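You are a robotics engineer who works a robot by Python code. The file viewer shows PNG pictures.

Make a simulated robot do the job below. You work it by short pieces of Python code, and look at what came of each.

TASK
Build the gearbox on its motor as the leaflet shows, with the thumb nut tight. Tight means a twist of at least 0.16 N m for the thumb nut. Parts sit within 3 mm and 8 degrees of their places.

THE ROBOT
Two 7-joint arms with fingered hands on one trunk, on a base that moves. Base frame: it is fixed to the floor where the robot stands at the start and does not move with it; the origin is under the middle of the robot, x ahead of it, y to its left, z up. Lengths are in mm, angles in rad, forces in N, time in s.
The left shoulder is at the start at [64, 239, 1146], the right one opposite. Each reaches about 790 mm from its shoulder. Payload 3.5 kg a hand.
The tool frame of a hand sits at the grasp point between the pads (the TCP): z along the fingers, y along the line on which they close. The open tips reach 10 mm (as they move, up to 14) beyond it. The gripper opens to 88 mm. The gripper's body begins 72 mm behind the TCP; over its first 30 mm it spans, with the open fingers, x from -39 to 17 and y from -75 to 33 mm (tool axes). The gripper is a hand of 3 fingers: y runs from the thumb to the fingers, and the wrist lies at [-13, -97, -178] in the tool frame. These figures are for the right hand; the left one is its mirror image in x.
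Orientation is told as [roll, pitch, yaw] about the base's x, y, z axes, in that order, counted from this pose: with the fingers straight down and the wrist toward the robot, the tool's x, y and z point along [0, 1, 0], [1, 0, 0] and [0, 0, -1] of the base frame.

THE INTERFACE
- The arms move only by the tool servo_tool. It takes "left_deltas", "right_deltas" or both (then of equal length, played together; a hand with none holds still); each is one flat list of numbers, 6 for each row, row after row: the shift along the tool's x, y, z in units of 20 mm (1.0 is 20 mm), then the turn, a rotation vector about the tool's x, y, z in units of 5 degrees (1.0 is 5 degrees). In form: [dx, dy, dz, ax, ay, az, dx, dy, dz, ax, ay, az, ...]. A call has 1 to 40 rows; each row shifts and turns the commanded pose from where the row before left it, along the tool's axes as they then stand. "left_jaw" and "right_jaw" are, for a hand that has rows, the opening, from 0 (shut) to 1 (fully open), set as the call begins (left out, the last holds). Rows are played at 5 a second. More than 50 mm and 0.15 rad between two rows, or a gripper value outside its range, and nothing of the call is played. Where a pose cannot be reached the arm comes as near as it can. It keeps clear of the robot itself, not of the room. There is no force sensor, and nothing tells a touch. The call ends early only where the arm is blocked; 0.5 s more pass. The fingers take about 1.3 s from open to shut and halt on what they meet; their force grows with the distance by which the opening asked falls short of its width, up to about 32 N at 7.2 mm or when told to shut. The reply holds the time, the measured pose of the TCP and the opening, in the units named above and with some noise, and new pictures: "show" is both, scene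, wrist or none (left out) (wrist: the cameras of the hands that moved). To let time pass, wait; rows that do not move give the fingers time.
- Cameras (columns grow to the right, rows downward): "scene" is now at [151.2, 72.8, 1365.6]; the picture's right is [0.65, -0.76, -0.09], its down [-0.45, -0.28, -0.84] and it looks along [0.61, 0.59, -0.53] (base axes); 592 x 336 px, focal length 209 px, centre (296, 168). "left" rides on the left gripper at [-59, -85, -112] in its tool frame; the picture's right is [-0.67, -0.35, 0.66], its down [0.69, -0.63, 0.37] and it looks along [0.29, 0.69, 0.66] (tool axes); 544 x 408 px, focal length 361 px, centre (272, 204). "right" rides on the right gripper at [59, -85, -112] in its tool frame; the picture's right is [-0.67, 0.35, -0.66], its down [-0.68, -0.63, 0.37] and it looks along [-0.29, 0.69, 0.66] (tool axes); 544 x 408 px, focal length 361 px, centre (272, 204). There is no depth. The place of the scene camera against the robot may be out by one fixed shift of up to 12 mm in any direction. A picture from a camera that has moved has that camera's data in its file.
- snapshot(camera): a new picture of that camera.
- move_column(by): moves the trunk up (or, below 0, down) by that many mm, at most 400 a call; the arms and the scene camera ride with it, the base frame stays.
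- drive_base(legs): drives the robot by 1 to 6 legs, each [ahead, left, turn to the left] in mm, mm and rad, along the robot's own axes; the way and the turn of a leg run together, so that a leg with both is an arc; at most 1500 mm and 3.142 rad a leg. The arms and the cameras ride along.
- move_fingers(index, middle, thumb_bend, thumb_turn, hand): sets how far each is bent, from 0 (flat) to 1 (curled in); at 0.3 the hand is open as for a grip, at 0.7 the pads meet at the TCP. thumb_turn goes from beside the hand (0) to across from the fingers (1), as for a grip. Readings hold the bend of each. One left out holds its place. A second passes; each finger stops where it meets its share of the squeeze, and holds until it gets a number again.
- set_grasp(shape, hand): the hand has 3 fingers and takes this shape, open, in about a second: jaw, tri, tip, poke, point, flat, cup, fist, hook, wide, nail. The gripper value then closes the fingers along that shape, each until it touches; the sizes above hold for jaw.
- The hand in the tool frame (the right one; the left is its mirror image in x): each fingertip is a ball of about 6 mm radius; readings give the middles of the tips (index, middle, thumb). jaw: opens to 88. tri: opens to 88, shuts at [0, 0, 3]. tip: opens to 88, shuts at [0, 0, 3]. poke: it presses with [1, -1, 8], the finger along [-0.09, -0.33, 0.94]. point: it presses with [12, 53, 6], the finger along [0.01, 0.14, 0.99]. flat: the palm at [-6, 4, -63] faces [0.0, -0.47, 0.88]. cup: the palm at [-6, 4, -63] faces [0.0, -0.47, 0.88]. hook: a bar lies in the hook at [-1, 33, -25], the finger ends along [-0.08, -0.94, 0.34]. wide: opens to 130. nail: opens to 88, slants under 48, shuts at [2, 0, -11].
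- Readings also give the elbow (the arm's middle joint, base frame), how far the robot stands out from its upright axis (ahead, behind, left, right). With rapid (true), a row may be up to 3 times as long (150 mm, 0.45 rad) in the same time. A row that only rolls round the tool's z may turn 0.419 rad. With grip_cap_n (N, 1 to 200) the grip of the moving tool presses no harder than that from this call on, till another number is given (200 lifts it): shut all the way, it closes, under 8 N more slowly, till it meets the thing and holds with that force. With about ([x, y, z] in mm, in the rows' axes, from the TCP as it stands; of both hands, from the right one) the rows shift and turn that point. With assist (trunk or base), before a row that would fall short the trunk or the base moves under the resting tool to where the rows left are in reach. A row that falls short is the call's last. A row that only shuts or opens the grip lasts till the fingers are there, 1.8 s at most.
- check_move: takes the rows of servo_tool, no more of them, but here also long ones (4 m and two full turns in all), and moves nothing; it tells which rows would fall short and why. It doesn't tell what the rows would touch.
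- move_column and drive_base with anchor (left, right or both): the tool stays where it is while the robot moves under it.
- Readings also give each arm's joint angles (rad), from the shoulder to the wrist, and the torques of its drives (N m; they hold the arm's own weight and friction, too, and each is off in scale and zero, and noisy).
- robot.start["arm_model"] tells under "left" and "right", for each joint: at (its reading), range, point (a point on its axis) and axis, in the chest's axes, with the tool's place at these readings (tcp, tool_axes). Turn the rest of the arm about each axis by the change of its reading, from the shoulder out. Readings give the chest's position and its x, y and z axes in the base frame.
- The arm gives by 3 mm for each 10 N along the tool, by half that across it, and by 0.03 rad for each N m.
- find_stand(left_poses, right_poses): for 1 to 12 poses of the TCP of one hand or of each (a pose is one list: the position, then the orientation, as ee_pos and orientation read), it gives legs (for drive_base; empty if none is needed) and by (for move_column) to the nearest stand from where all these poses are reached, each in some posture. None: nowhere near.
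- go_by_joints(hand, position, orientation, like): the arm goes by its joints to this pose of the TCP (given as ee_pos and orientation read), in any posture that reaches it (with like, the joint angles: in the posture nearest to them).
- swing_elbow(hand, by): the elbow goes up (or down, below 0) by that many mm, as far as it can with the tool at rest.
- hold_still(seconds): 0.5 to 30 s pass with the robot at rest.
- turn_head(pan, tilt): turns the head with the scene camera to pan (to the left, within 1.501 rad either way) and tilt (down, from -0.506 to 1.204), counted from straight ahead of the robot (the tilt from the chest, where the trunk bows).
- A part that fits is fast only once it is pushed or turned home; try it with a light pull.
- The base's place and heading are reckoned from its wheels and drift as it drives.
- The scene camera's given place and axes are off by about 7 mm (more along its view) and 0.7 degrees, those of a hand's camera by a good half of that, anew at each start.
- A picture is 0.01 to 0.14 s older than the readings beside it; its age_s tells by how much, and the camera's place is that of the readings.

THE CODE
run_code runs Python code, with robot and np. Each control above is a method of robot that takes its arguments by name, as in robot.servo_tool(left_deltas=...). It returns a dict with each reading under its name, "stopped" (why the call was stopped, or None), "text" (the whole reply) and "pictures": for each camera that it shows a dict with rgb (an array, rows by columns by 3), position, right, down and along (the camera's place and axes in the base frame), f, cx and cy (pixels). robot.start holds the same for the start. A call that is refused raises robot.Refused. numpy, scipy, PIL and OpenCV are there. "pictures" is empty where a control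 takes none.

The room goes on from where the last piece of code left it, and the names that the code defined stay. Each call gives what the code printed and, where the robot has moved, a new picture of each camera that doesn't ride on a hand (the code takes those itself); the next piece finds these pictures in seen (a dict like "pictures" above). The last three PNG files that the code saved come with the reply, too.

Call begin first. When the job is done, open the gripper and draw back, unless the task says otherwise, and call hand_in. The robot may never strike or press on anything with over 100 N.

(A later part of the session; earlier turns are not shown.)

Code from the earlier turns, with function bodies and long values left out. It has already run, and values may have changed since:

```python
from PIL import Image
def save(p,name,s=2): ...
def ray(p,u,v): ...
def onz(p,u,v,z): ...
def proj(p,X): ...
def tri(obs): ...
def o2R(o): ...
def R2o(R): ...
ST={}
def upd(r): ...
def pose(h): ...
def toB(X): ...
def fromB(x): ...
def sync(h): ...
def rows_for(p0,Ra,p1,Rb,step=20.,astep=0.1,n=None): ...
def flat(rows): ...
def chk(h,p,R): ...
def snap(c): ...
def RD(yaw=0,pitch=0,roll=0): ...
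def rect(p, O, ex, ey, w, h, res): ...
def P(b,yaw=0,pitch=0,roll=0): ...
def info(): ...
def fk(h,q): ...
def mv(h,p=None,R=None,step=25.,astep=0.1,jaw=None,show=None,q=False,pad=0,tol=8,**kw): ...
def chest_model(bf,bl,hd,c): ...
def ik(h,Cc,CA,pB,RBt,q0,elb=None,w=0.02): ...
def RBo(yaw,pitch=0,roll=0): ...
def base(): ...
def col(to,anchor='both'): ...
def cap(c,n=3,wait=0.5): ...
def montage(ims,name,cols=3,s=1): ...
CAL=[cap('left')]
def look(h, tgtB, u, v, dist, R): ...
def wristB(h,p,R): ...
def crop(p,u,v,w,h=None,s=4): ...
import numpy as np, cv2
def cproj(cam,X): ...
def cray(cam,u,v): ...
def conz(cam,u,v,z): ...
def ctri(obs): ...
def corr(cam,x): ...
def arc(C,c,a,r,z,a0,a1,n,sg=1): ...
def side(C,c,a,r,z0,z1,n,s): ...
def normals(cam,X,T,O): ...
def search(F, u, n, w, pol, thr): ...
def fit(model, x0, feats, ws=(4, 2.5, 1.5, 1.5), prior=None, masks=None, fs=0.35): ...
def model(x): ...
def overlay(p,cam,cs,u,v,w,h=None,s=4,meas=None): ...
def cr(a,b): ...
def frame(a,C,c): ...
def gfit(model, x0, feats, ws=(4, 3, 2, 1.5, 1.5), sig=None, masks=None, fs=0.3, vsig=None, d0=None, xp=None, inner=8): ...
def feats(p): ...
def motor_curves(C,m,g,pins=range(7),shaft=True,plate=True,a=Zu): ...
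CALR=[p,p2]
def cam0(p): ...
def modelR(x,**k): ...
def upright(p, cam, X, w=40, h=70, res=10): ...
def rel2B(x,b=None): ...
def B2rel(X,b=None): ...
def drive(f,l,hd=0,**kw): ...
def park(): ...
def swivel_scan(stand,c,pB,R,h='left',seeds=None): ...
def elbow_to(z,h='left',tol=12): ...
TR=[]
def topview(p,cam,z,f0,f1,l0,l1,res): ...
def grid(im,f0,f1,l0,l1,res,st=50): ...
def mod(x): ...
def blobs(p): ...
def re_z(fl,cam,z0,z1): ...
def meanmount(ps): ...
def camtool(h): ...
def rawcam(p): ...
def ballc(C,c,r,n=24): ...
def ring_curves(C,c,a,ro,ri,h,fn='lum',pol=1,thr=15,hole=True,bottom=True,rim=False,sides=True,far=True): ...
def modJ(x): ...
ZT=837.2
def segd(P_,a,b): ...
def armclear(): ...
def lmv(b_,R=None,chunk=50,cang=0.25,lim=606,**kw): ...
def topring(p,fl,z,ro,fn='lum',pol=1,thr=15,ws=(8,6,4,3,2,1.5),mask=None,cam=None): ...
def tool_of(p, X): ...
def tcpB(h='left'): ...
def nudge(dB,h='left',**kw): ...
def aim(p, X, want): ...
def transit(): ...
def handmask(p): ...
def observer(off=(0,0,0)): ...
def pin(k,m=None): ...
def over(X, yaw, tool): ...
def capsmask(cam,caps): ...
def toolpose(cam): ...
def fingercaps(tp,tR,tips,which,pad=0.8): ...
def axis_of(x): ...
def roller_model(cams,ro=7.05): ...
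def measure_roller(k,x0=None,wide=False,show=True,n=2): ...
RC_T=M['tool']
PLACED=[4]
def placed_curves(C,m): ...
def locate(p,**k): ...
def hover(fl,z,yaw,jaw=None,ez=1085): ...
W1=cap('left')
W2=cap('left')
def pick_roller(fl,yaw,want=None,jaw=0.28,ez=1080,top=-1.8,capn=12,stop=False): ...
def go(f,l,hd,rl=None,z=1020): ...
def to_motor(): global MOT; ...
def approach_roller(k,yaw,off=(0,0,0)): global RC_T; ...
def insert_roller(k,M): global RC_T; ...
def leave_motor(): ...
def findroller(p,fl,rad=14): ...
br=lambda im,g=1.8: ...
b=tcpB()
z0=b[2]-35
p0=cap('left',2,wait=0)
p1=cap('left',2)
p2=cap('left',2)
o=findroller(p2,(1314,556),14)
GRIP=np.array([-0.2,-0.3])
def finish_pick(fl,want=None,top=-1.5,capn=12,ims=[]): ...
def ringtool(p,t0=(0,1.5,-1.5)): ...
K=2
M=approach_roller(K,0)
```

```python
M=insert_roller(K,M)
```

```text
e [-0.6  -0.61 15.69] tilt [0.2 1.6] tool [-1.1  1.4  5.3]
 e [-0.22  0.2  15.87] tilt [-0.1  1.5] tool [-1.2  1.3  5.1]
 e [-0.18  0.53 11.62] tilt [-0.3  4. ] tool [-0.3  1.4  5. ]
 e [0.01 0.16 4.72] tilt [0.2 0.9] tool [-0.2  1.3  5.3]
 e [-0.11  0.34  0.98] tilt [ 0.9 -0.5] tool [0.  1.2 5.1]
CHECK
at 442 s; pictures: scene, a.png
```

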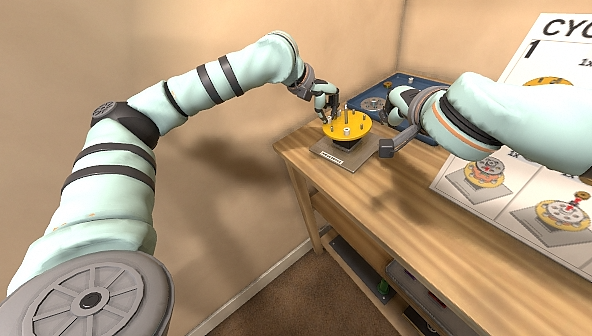

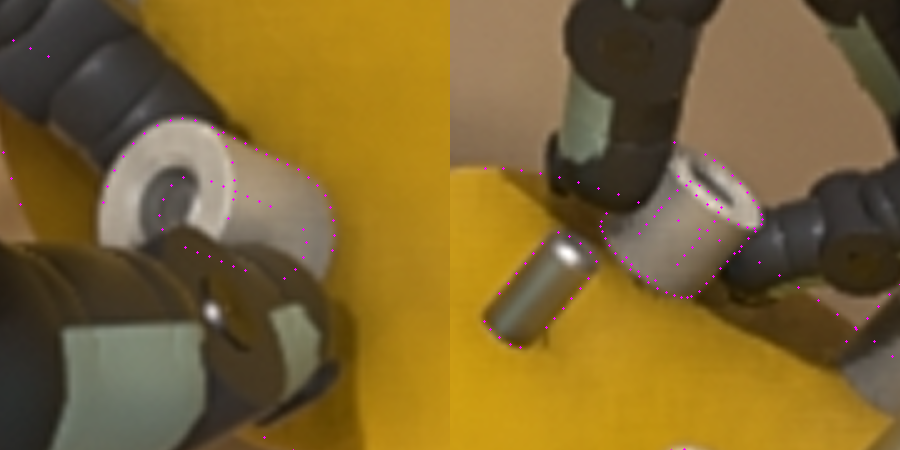

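```python
def release(k):
    mv('left',jaw=0.27,pad=4,q=True); nudge([0,0,62],step=10,q=True); PLACED.append(k)
    pl=cap('left',2); pr=cap('right',2,wait=0); ims=[]
    for p in(pl,pr):
        u,v=cproj(cam0(p),pin(k)+[0,0,7]); ims.append(crop(p,u,v,90,90,5))
    montage(ims,'a.png',cols=4,s=0.7); print('placed',PLACED)
release(K)
for st in [(590,180,-22),(600,190,-15),(580,200,-30)]:
  for c in (-100,-130):
    for y in (70,80):
        d,out=swivel_scan(st,c,(1363.5,560,836),RBo(y)); print(st,c,y,round(d),*out[2:])
```

```text
placed [4, 1, 2]
(590, 180, -22) -100 70 554 0:l522,z1021,m0.91j7 30:l511,z1074,m0.92j4 60:l476,z1116,m0.16j3 80:l463,z1120,m0.02j3!
(590, 180, -22) -100 80 568 0:l498,z1021,m0.77j4 30:l490,z1063,m0.77j4 60:l462,z1097,m0.26j3 80:l446,z1105,m0.02j3!
(590, 180, -22) -130 70 542 0:l534,z1002,m0.86j7 30:l521,z1063,m0.82j3 60:l483,z1110,m0.02j3 80:l477,z1107,m0.02j3!
(590, 180, -22) -130 80 556 0:l515,z1002,m0.70j7 30:l504,z1055,m0.74j7 60:l469,z1097,m0.08j3 80:l461,z1098,m0.02j3!
(600, 190, -15) -100 70 562 0:l529,z1021,m0.85j4 30:l520,z1069,m0.85j4 60:l488,z1108,m0.23j3 80:l471,z1116,m0.02j3!
(600, 190, -15) -100 80 577 0:l501,z1020,m0.67j4 30:l494,z1056,m0.67j4! 60:l471,z1084,m0.34j3! 80:l453,z1093,m0.02j3!
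(600, 190, -15) -130 70 548 0:l546,z1002,m0.80j7 30:l534,z1061,m0.81j3 60:l495,z1108,m0.09j3 80:l485,z1110,m0.02j3!
(600, 190, -15) -130 80 563 0:l525,z1002,m0.65j7 30:l515,z1051,m0.69j7 60:l482,z1091,m0.18j3! 80:l469,z1096,m0.02j3!
(580, 200, -30) -100 70 543 0:l529,z1021,m0.88j7 30:l517,z1080,m0.89j7 60:l478,z1127,m0.04j3 80:l471,z1125,m0.02j3!
(580, 200, -30) -100 80 557 0:l510,z1021,m0.72j7 30:l499,z1071,m0.75j7 60:l466,z1111,m0.16j3 80:l454,z1115,m0.02j3!
(580, 200, -30) -130 70 532 0:l537,z1002,m0.85j7 30:l522,z1068,m0.86j3 60:l492,z1106,m0.02j3! 80:l484,z1104,m0.02j3!
(580, 200, -30) -130 80 545 0:l520,z1002,m0.67j7 30:l507,z1060,m0.72j7 60:l474,z1101,m0.02j3 80:l467,z1099,m0.02j3!
at 446 s; pictures: scene, a.png
```

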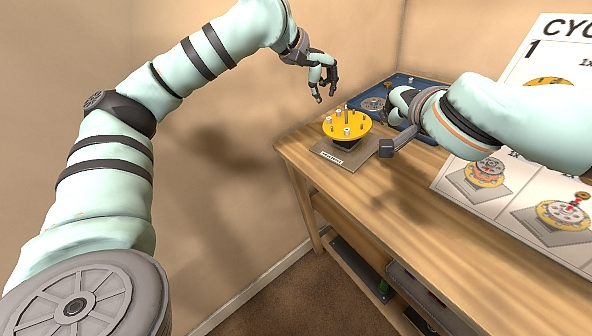

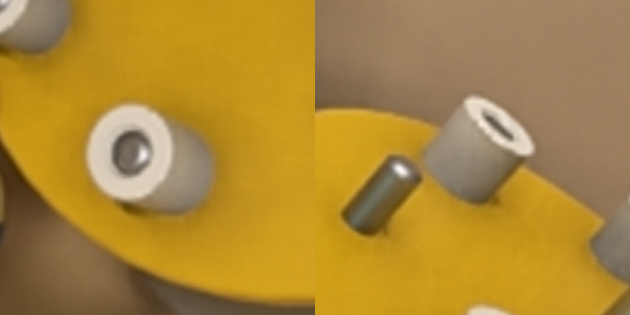

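```python
ims=[]
views=[CAL[1],CAL[4],TR[2],W1,W2,CALR[0]]
for p in views:
    im=p['rgb'].copy(); cam=cam0(p)
    for f_,l_,c in [(1440,690,(255,0,0)),(1470,690,(0,255,0)),(1440,660,(0,0,255))]:
        for z in range(830,1300,12):
            X=np.array([f_,l_,z]); 
            if (X-cam[0])@cam[1][:,2]>30: u=cproj(cam,X); cv2.circle(im,(int(u[0]),int(u[1])),1,c,-1)
    ims.append(im)
montage(ims,'a.png',cols=3)
```

```text
at 446 s; pictures: a.png
```

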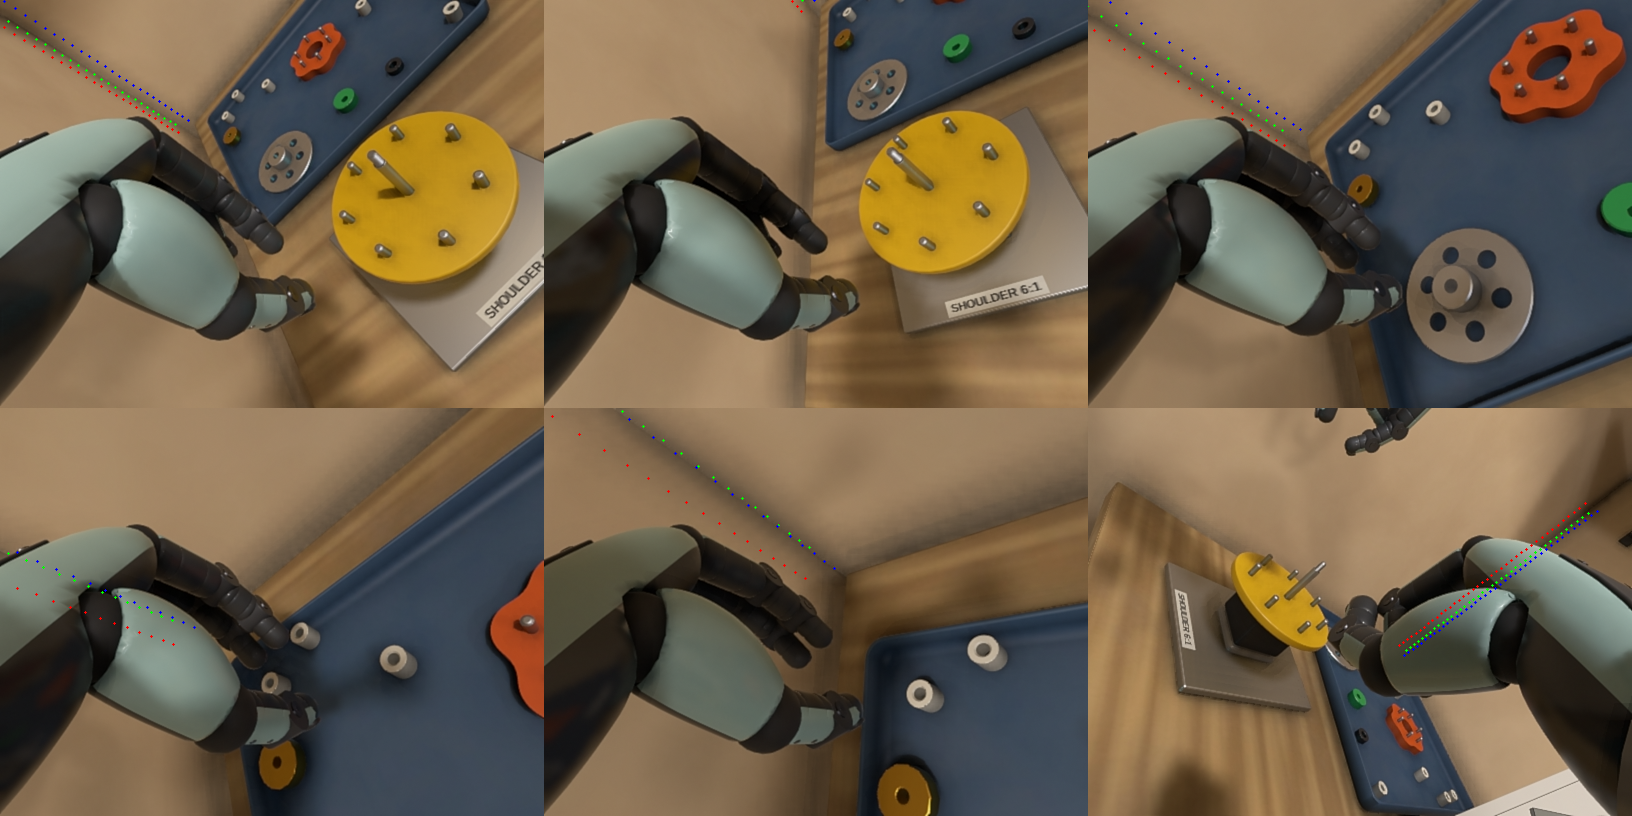

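```python
leave_motor(); go(565,155,-15)
lmv((1320,520,1000),RD(20),q=True)
drive(578,195,-30,anchor='left'); info()
lmv((1345,560,960),RD(55),q=True); elbow_to(1075)
lmv((1358,560,900),RD(78),jaw=0.27); elbow_to(1070); print(armclear(),ST['left_joint angles'])
p=cap('left'); o=findroller(p,(1363,560),14); print(o['x'],o['cc'])
box=(1320,1400,510,620,5)
montage([p['rgb'],grid(topview(p,cam0(p),ZT,*box),*box,st=10)],'a.png',cols=2,s=1.2)
```

```text
base [565.963 156.483  -0.279] []
base [575.628 192.881  -0.528] []
base [576. 193.] hd -30.3 chest [ 633.  162. 1034.] x [ 0.827 -0.482 -0.291] trunk [-121.0, 333.0] out [513.0, 261.0, 692.0, 543.0]
  left [1320.9  516.4 1001. ] ori [-0.1  0.2 19.5] elb [ 949.  574. 1145.] q [1.274, 2.053, -0.972, 1.457, 1.911, -1.389, 1.176]
  right [ 776.2 -127.7 1100.7] ori [  0.1   0.1 -20.2] elb [ 515. -325. 1196.] q [2.489, 1.646, -1.08, 2.436, -1.761, 1.951, -2.515]
q2 [1.239, 2.002, -0.953, 1.424, 1.831, -1.491, 1.424]
q2 [1.227, 1.932, -0.939, 1.353, 1.785, -1.611, 1.639]
q2 [1.236, 1.845, -0.935, 1.251, 1.752, -1.754, 1.845]
elbow [1001.  559. 1076.] q [0.754, 1.731, -0.272, 1.216, 1.667, -1.92, 1.861]
left B [1357.2  559.6  900.2] err [-0.8 -0.4  0.2] rot [-0.4  0.2 -0.2] w 22.0 elb [1043.  518. 1031.]
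elbow [1039.  520. 1069.] q [1.243, 1.616, -0.93, 1.023, 1.724, -2.005, 2.262]
111.06001056618527 [1.243, 1.616, -0.93, 1.023, 1.724, -2.005, 2.262]
[1363.525  558.804    7.044] 0.88054353
at 470 s; pictures: scene, a.png
```

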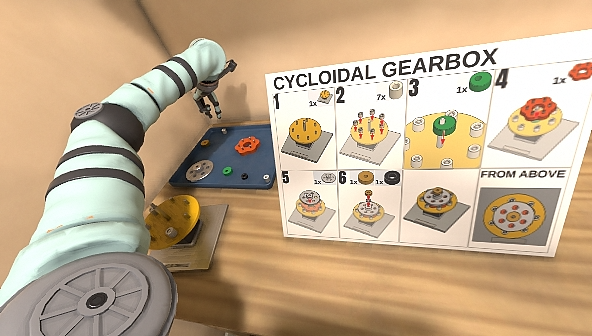

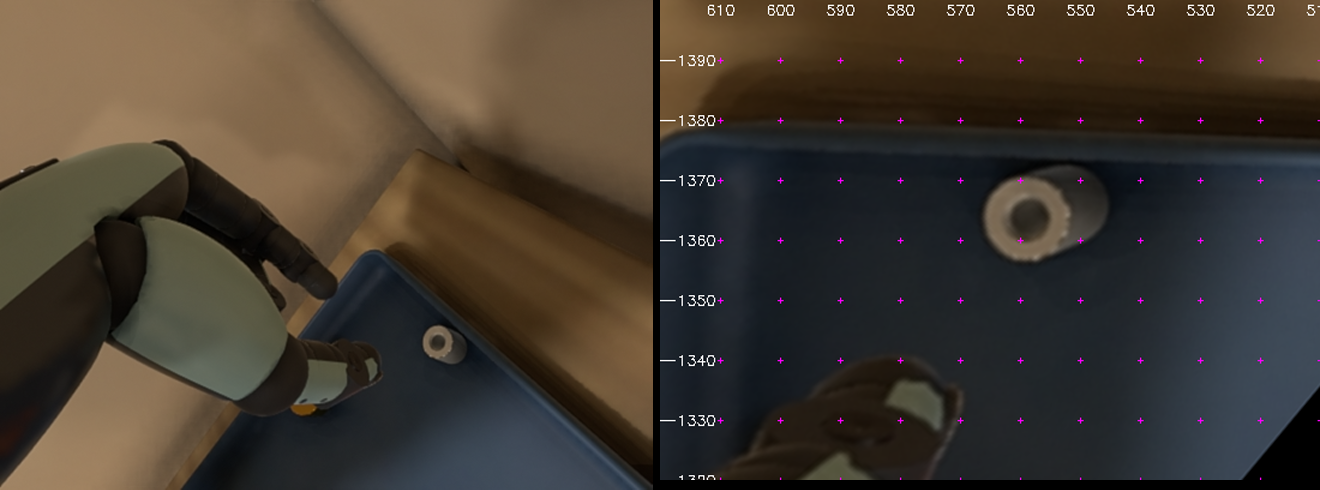

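```python
def hover(fl,z,yaw,jaw=None,ez=1085):
    if np.linalg.norm(tcpB()[:2]-fl)>25:
        lmv((fl[0],fl[1],max(z,960)),RD(yaw),jaw=jaw,q=True); elbow_to(ez)
    lmv((fl[0],fl[1],z),RD(yaw),step=15,jaw=jaw); elbow_to(ez,tol=20); print('clear',round(armclear()),ST['left_joint angles'])
pick_roller(o['x'][:2],81,want=np.array([-0.2,0.5]),ez=1075,jaw=0.3,top=-1.3)
print(ringtool(cap('left',2)))
```

```text
left B [1362.1  558.8  866.9] err [-1.1  0.5 -1.1] rot [-0.3 -0.4  0.1] w 25.1 elb [1043.  508. 1056.]
clear 101 [1.206, 1.56, -0.944, 0.976, 1.695, -1.96, 2.314]
[1364.35  559.75    7.05] [(61, 0.14)] [ 0.9  1.5 19. ]
[1363.17  559.09    7.04] [(59, 0.18)] [ 0.4  1.2 11.8]
[1363.42  559.5     7.03] [(60, 0.23)] [-0.   0.7 13.1]
down [1363.46  558.17    6.97] [-0.5 -0.4 -2. ] [[-0.3, 19.1, 3.5], [7.9, -4.0, -38.6], [0.7, -19.0, 2.1]]
[[-0.2, 7.8, 2.6], [7.6, -1.7, -47.7], [0.0, -12.2, 1.7]]
left B [1362.3  559.2  853.7] err [-0.9 -0.6 -0.6] rot [-0.3 -0.4  0.1] w 7.9 elb [1048.  509. 1046.]
[[-0.2, 7.8, 2.6], [7.6, -1.7, -47.7], [-0.8, -12.6, 2.0]]
(array([0.11, 1.25]), [(10, 0.3)])
at 483 s; pictures: scene, a.png
```

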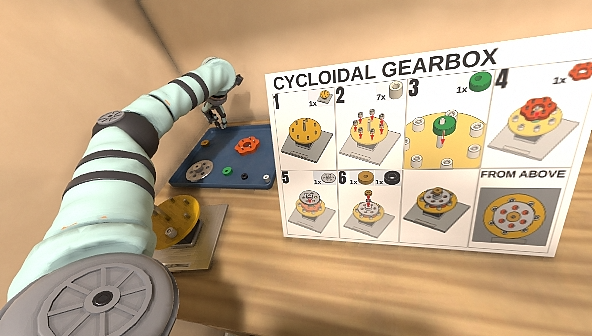

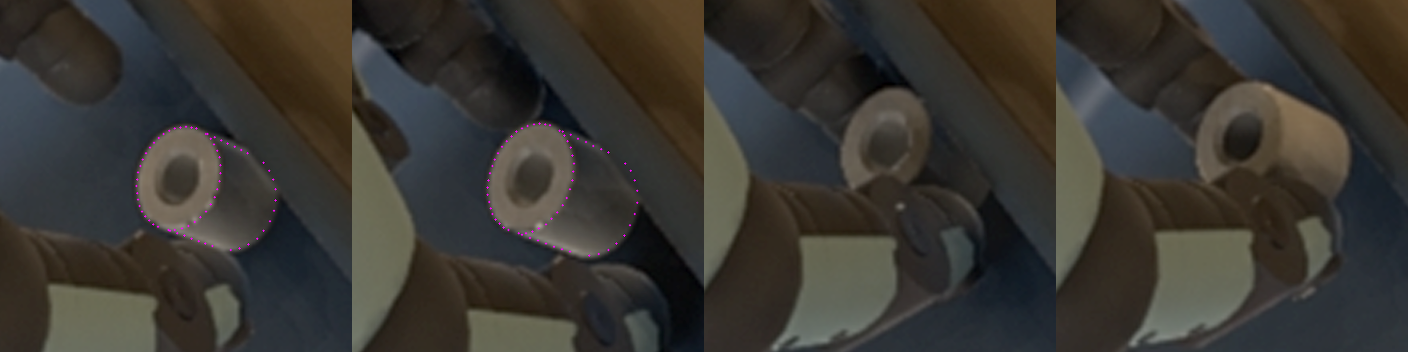

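```python
b=tcpB(); z0=b[2]-20
mv('left',fromB([1325,545,z0+8]),step=12,q=True); mv('left',fromB([1325,545,z0+0.3]),step=3); p0=cap('left',2,wait=0)
mv('left',jaw=0.2,pad=2,q=True); mv('left',jaw=0.36,pad=3,q=True); p1=cap('left',2)
o=findroller(p1,(1329,543),8); print(o['x'],o['cc'],tool_of(p1,np.r_[o['x'][:2],ZT]))
montage([br(crop(p0,280,270,110,110,4),1.3),br(o['im'],1.3)],'a.png',cols=3)
```

```text
left B [1322.2  544.9  836.1] err [-2.8 -0.1  1.5] rot [-0.1  0.   0.1] w 9.9 elb [1023.  540. 1062.]
[1326.067  542.228    7.11 ] 0.8504424 [-3.023 -1.681 -1.379]
at 493 s; pictures: scene, a.png
```

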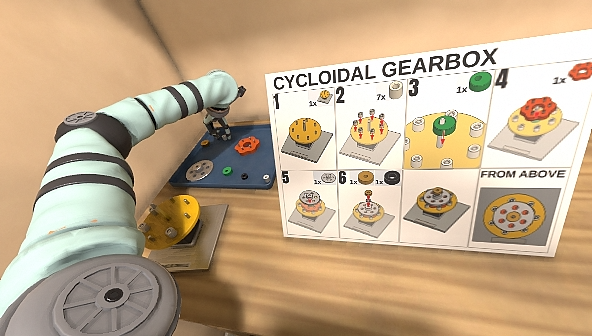

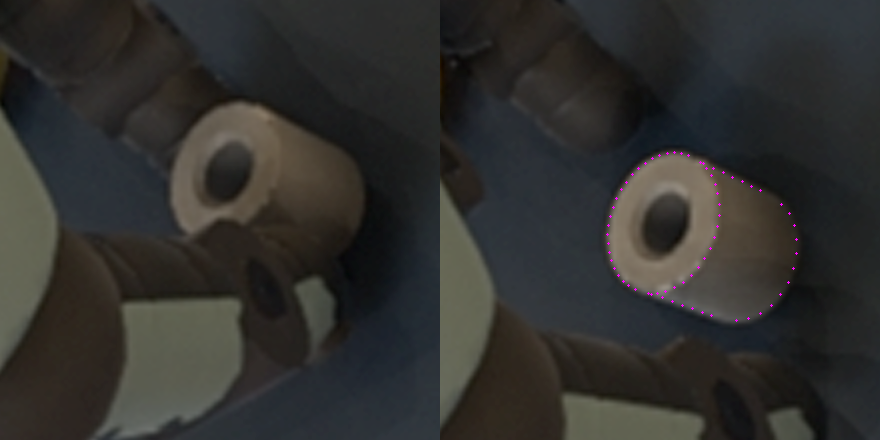

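```python
GRIP=np.array([0.5,-0.3])
d,t=aim(p1,np.r_[o['x'][:2],ZT],GRIP); nudge(d,step=2,q=True)
finish_pick(o['x'][:2],capn=10)
print(ringtool(cap('left',2),t0=(0,0,-1.5)))
```

```text
down [1326.47  543.15    7.04] [ 1.  -0.3 -2. ] [[-0.2, 22.9, 3.6], [6.4, -2.0, -40.2], [-0.1, -21.3, 3.6]]
[[-0.5, 9.8, 3.7], [8.0, -3.1, -46.1], [0.4, -11.8, 1.8]]
left B [1328.6  542.4  854.6] err [ 0.3 -0.7 -0. ] rot [-0.1  0.   0.1] w 9.6 elb [1023.  535. 1064.]
[[-0.5, 9.8, 3.7], [8.0, -3.1, -46.1], [0.4, -11.8, 1.8]]
(array([3.29, 0.66]), [(22, 0.11)])
at 500 s; pictures: scene, a.png
```

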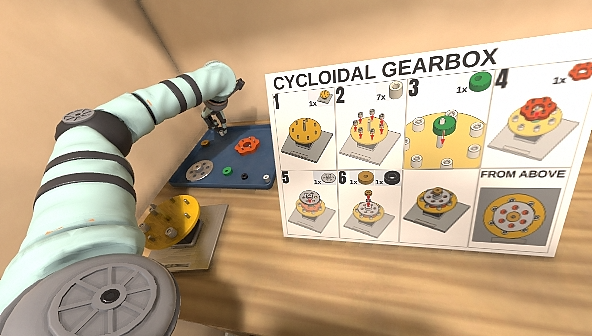

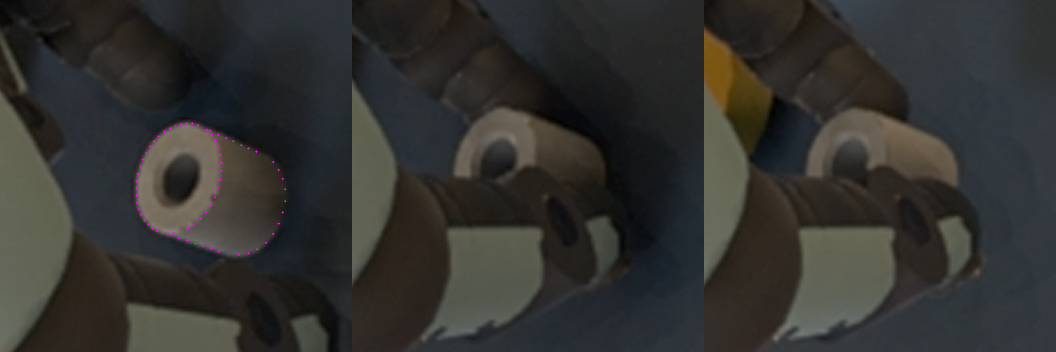

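```python
for w in (3,6,10): print(ringtool(cap('left',2,wait=w),t0=(3,0.5,-1.5)),ST['left_fingertips'])
nudge([-20,-20,0],step=10,q=True); nudge([20,20,0],step=10,q=True); nudge([-20,-20,0],step=10,q=True)
print(ringtool(cap('left',2),t0=(3,0.5,-1.5)),ST['left_fingertips'])
```

```text
(array([3.31, 0.66]), [(20, 0.09)]) [[-0.5, 9.8, 3.7], [8.0, -3.1, -46.1], [0.4, -11.8, 1.8]]
(array([3.08, 0.84]), [(15, 0.16)]) [[-0.5, 9.8, 3.7], [7.1, -2.0, -46.6], [-1.6, -10.4, 2.0]]
(array([3.38, 0.89]), [(19, 0.11)]) [[-0.5, 9.8, 3.7], [7.1, -2.0, -46.6], [-1.0, -12.5, 1.5]]
(array([3.49, 0.62]), [(19, 0.12)]) [[-0.5, 9.8, 3.7], [7.1, -2.0, -46.6], [0.2, -12.0, 2.6]]
at 523 s; pictures: scene
```

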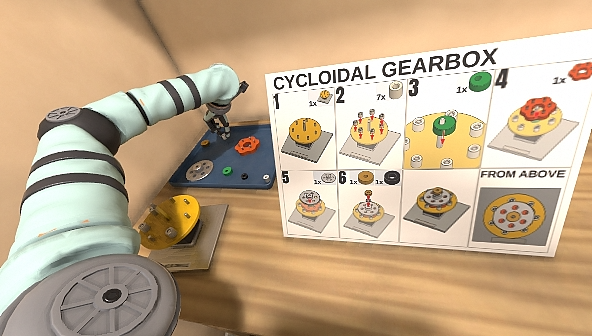

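```python
lmv((1335,540,960),RD(70),q=True); lmv((1345,520,1000),RD(20),q=True)
drive(565,155,-15,anchor='left'); print(ST['left_joint angles'])
RB_T=np.array([2,-0.5,12]); to_motor(); print(ST['left_joint angles'])
def approach_roller(k,yaw,off=(0,0,0)):
    global RC_T
    lmv(over(pin(k)+[0,0,72],yaw,RB_T),RD(yaw),q=True)
    observer(off)
    lmv(over(pin(k)+[0,0,25],yaw,RB_T),RD(yaw),step=8)
    RC_T=(np.r_[RB_T[:2],5.0],np.array([0,0,-1.]))
    M=measure_roller(k); RC_T=M['tool']; M=measure_roller(k); RC_T=M['tool']; montage(M['ims'],'a.png',cols=2); return M
K=0; M=approach_roller(K,-35)
```

```text
q2 [1.18, 1.752, -0.871, 1.306, 1.854, -2.094, 2.4]
q2 [1.185, 1.819, -0.792, 1.307, 1.789, -1.937, 2.007]
q2 [1.143, 1.88, -0.775, 1.346, 1.78, -1.744, 1.735]
q2 [1.121, 1.93, -0.768, 1.351, 1.81, -1.571, 1.447]
q2 [1.112, 1.969, -0.777, 1.328, 1.892, -1.419, 1.141]
base [566.936 156.734  -0.259] []
[1.518, 1.379, -0.716, 1.021, 1.593, -1.705, 1.08]
base [461.412  37.256   0.266] []
motor [975.412 493.998 895.041  20.887] [(233, 0.17)]
[1.292, 1.47, -0.499, 1.656, 2.087, -1.613, 0.576]
right B [981.8 382.6 942.4] err [ 1.3  3.6 -0.6] rot [-0.2  0.1  0. ] w 0.0 elb [ 920.  -55. 1081.]
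left B [1016.9  509.   932. ] err [ 0.9  1.2 -0. ] rot [ 0.1 -0.1 -0.2] w 0.2 elb [ 676.  551. 1009.]
bottom-pin [ 1.93  3.48 24.44] tilt [-0.2 -1.5] h 13.7 sd [0.53 0.18 0.64 7.57 3.73 0.2 ] [(9, 0.22), (2, 0.11)] [(161, 0.09)] [(209, 0.12)] tool [ 3.87 -1.48  5.97]
bottom-pin [ 1.63  2.83 25.22] tilt [ 0.  -1.6] h 13.72 sd [0.71 0.22 0.84 7.73 5.36 0.19] [(9, 0.23), (2, 0.8)] [(161, 0.11)] [(206, 0.11)] tool [ 3.14 -1.29  5.17]
at 555 s; pictures: scene, a.png
```

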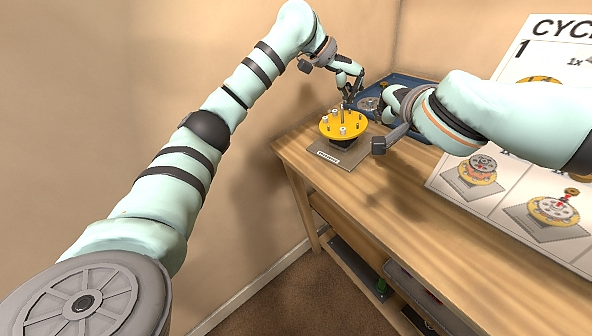

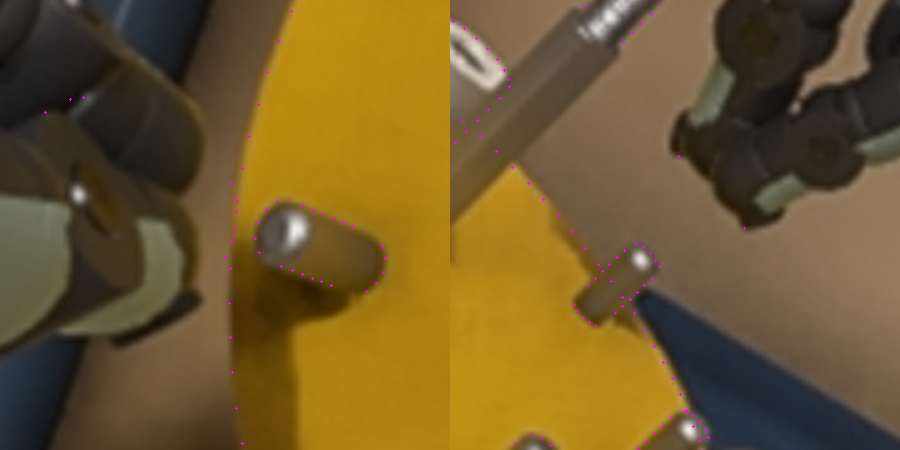

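```python
print(M['pl']['rgb'].shape); montage([M['pl']['rgb'],M['pr']['rgb']],'c.png',cols=2,s=1.3)
nudge([0,0,70],step=12,q=True); park()
s=cap('scene',4); save(s,'a.png',2.5)
lmv((1080,530,1040),RD(0)); p=cap('left'); save(p,'b.png',2)
```

```text
(408, 544, 3)
left B [1081.6  530.6 1040.9] err [1.6 0.6 0.9] rot [ 0.1 -0.1 -0.3] w 0.2 elb [ 726.  501. 1089.]
at 570 s; pictures: scene, c.png, a.png, b.png
```

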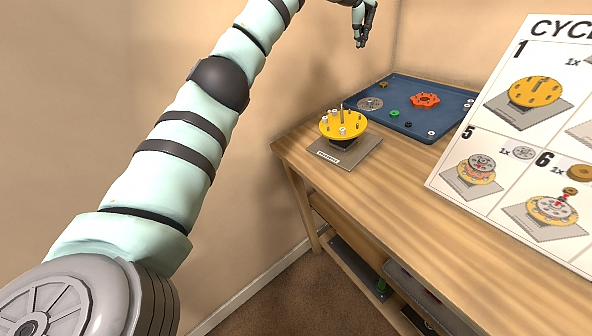

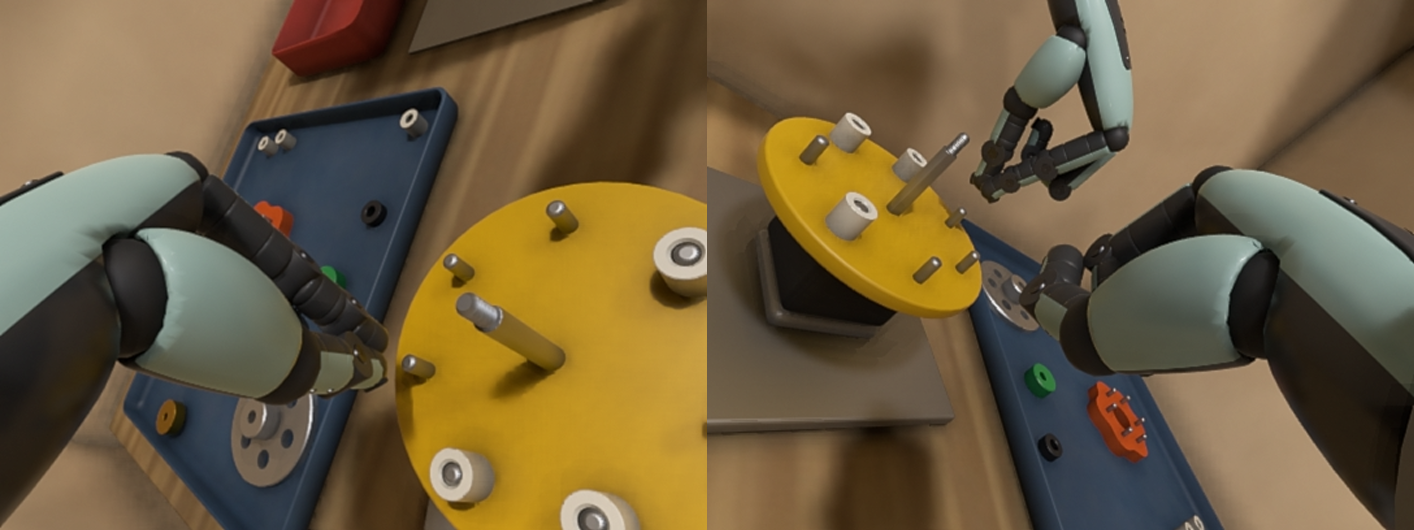

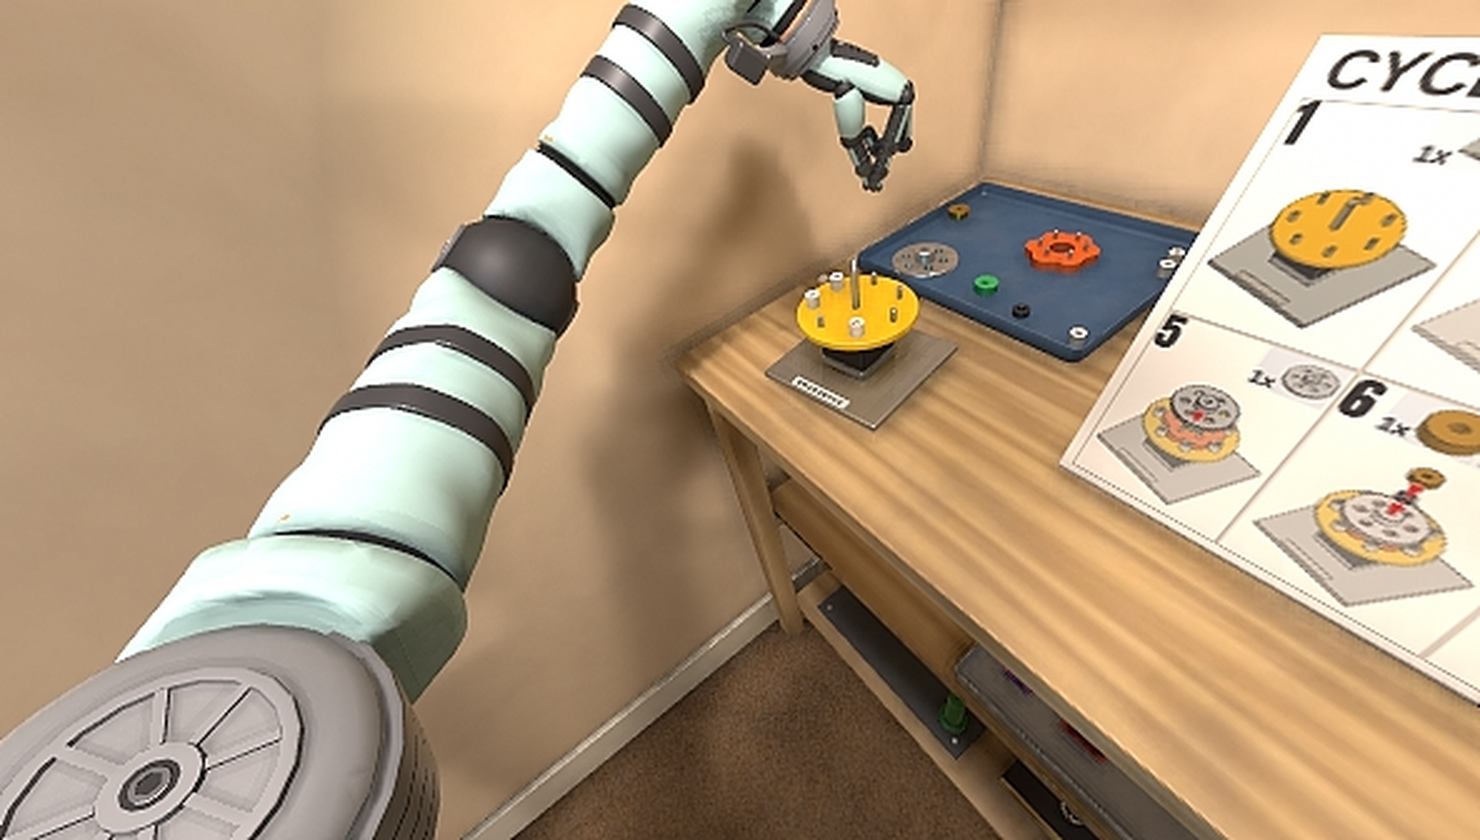

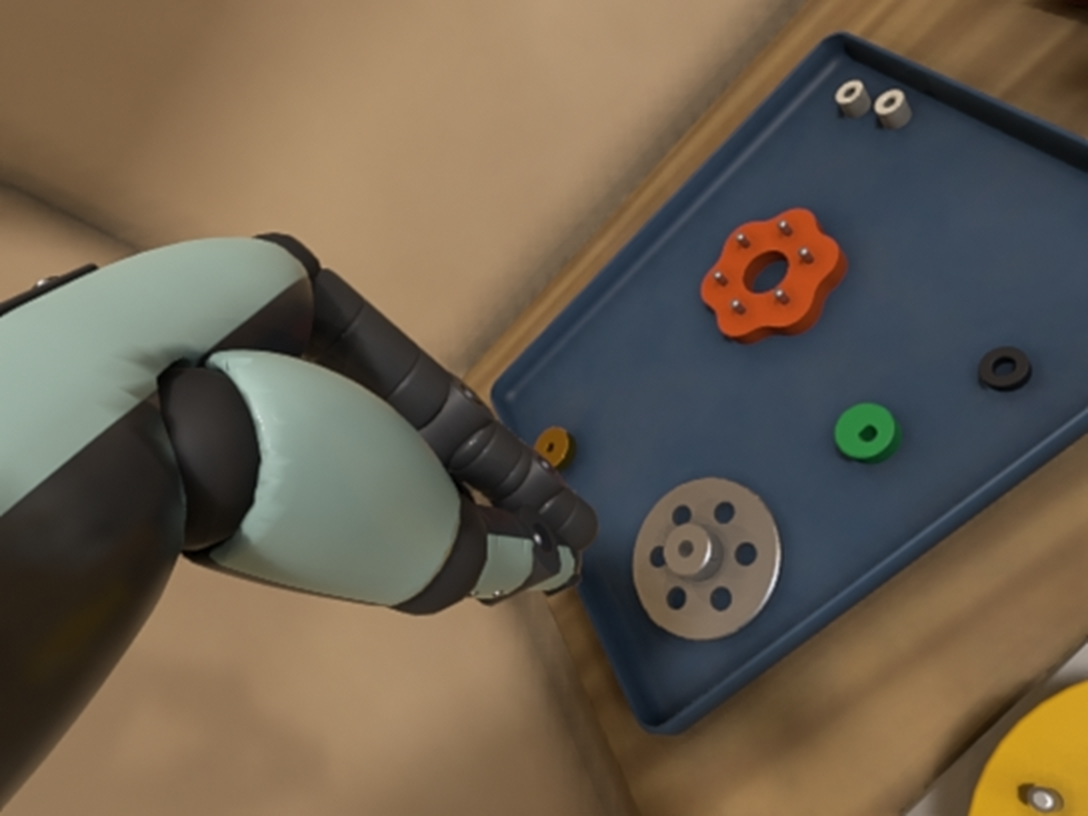

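```python
ims=[]
lmv((980,590,1050),RD(10)); p1=cap('left'); ims.append(br(p1['rgb'],1.3))
lmv((860,570,1000),RD(10,15)); p2=cap('left'); ims.append(br(p2['rgb'],1.3))
montage(ims,'a.png',cols=2,s=1.4)
upd(robot.turn_head(pan=0.6,tilt=1.0)); s=cap('scene',4); Image.fromarray(br(cv2.resize(s['rgb'],None,fx=2.5,fy=2.5,interpolation=cv2.INTER_CUBIC),1.3)).save('b.png')
```

```text
left B [ 980.9  589.2 1049.7] err [ 0.9 -0.8 -0.3] rot [ 0.2 -0.1 -0. ] w 0.2 elb [ 631.  568. 1088.]
left B [ 857.9  570.3 1000.2] err [-2.1  0.3  0.2] rot [ 0.1 -0.3  0.1] w 0.2 elb [ 536.  589. 1102.]
at 582 s; pictures: scene, a.png, b.png
```

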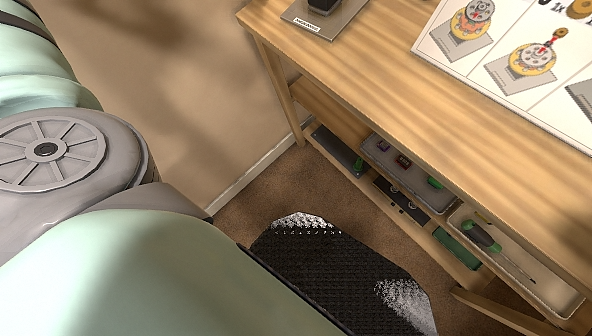

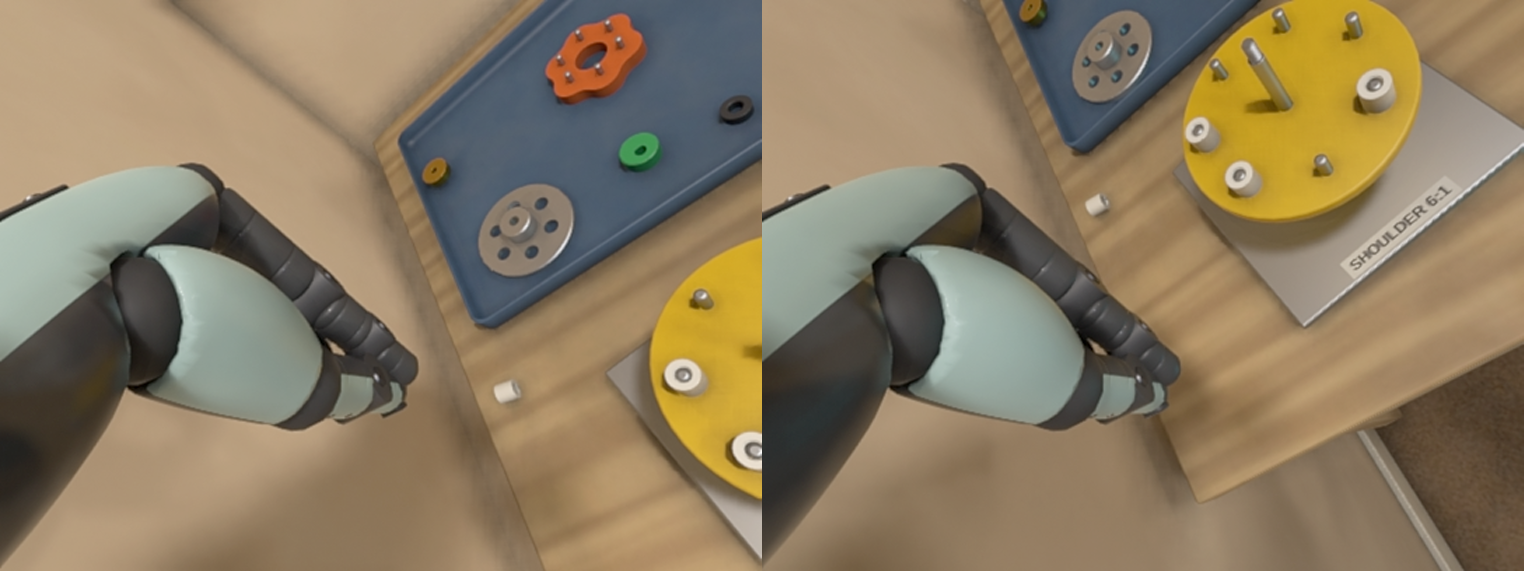

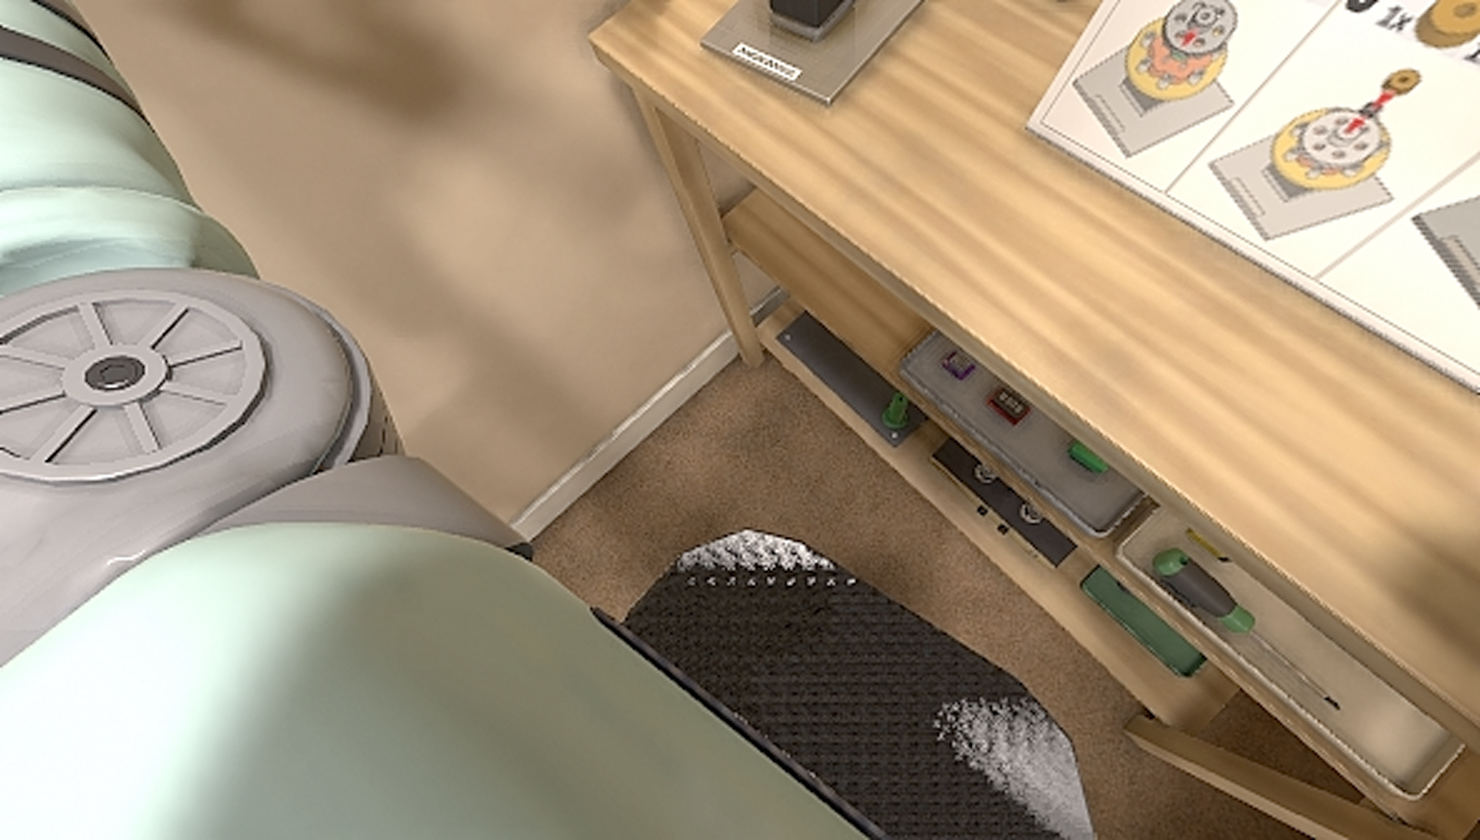

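```python
upd(robot.turn_head(pan=0.65,tilt=0.5))
X,e=ctri([(cam0(p1),507/1.4,391/1.4),(cam0(p2),(1098-762)/1.4,204/1.4)]); print(X,e,conz(cam0(p1),507/1.4,391/1.4,828))
lmv((1000,580,1010),RD(10),q=True)
lmv((1075,615,930),RD(25),jaw=0.4); Q1=cap('left')
lmv((1110,630,900),RD(35)); Q2=cap('left')
box=(1010,1140,560,680,4.5)
montage([grid(topview(p,cam0(p),828,*box),*box,st=10) for p in(Q1,Q2)],'a.png',cols=2,s=1.2)
```

```text
[1061.65   644.376  824.557] [array([ 0.2, -0.1]), array([-0.1,  0.1])] [1060.025  643.298  828.   ]
left B [1077.3  614.3  930.9] err [ 2.3 -0.7  0.9] rot [0.1 0.1 0.1] w 32.7 elb [ 708.  526. 1041.]
left B [1111.9  631.5  900.9] err [1.9 1.5 0.9] rot [-0.1  0.   0.1] w 33.2 elb [ 766.  461. 1050.]
at 593 s; pictures: scene, a.png
```

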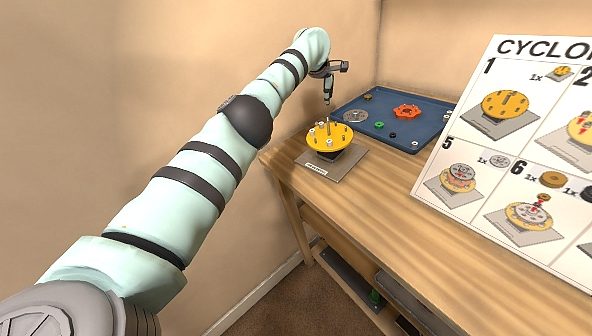

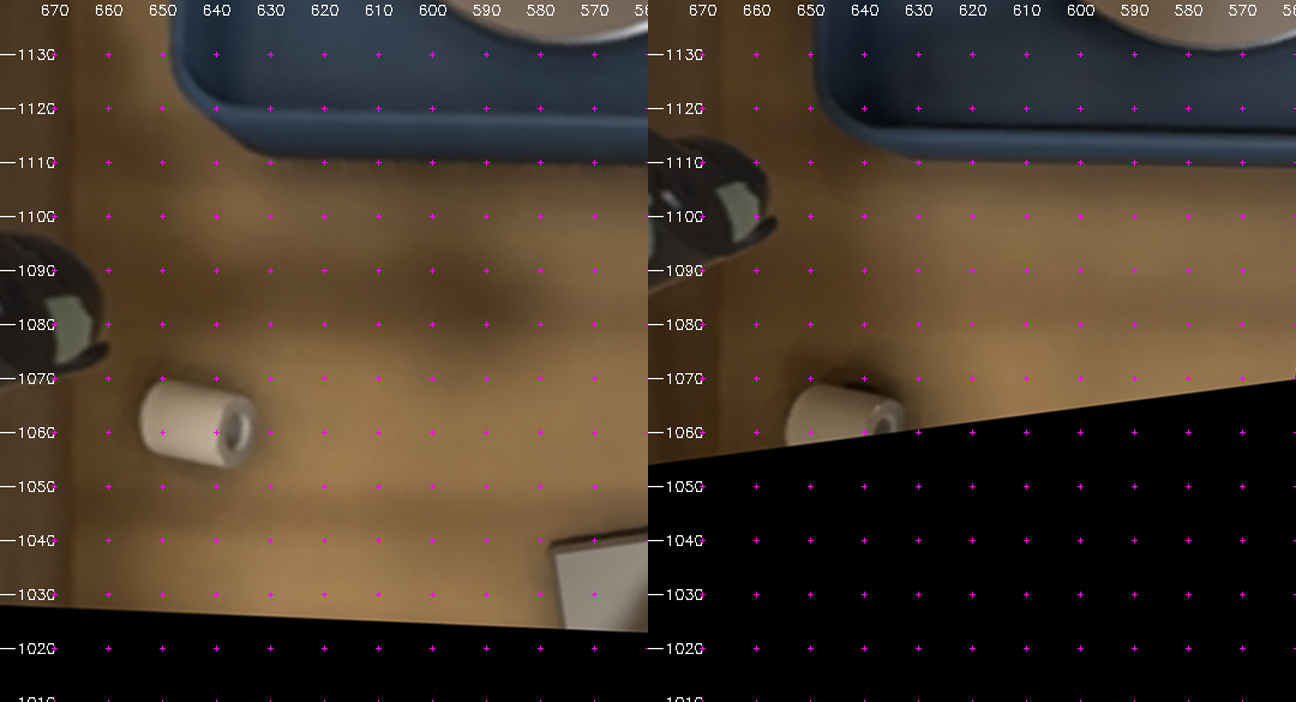

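```python
pr=M['pr']; cr_=M['cams'][1]
def az(cam,u,v): o,d=cray(cam,u,v); return o[:2],d[:2]/np.linalg.norm(d[:2])
A=[az(cam0(p1),205/1.4,18/1.4),az(cam0(p1),340/1.4,122/1.4),az(cr_,(1410-707)/1.3,103/1.3),az(cr_,(1300-707)/1.3,178/1.3)]
for a in A: print(a[0],np.degrees(np.arctan2(a[1][1],a[1][0])))
tp,tR=toolpose(M['cams'][0])
ys,zs=np.meshgrid((np.arange(900)+.5)/5-100,(np.arange(700)+.5)/5-120)
X=tp+np.stack([0*ys,ys,zs],-1)@tR.T; uv=cproj(cr_,X).astype(np.float32)
im=cv2.remap(pr['imf'],uv[...,0],uv[...,1],cv2.INTER_CUBIC).clip(0,255).astype(np.uint8)
for y in range(-100,80,10):
    for z in range(-120,20,10): cv2.drawMarker(im,((y+100)*5,(z+120)*5),(255,0,255) if y and z else (0,255,0),cv2.MARKER_CROSS,5,1)
    cv2.putText(im,str(y),((y+100)*5-10,12),0,0.4,(255,255,255),1)
for z in range(-110,20,10): cv2.putText(im,str(z),(2,(z+120)*5+4),0,0.4,(255,255,255),1)
Image.fromarray(im).save('a.png')
ims=[]
for p,cam in ((p1,cam0(p1)),(pr,cr_),(Q1,cam0(Q1))):
    im=br(cv2.resize(p['rgb'],None,fx=1,fy=1),1.2)
    for f_,l_,c in [(1465,700,(255,0,0)),(1465,715,(0,255,0)),(1465,730,(0,0,255))]:
        for z in range(830,1300,16):
            X=np.array([f_,l_,z])
            if (X-cam[0])@cam[1][:,2]>30: u=cproj(cam,X); cv2.circle(im,(int(u[0]),int(u[1])),1,c,-1)
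    ims.append(im)
montage(ims,'b.png',cols=3)
```

```text
[906.516 520.142] 17.350945470492857
[906.516 520.142] 16.92241208193585
[861.617 303.099] 29.58667318324775
[861.617 303.099] 30.252899646699984
at 593 s; pictures: a.png, b.png
```

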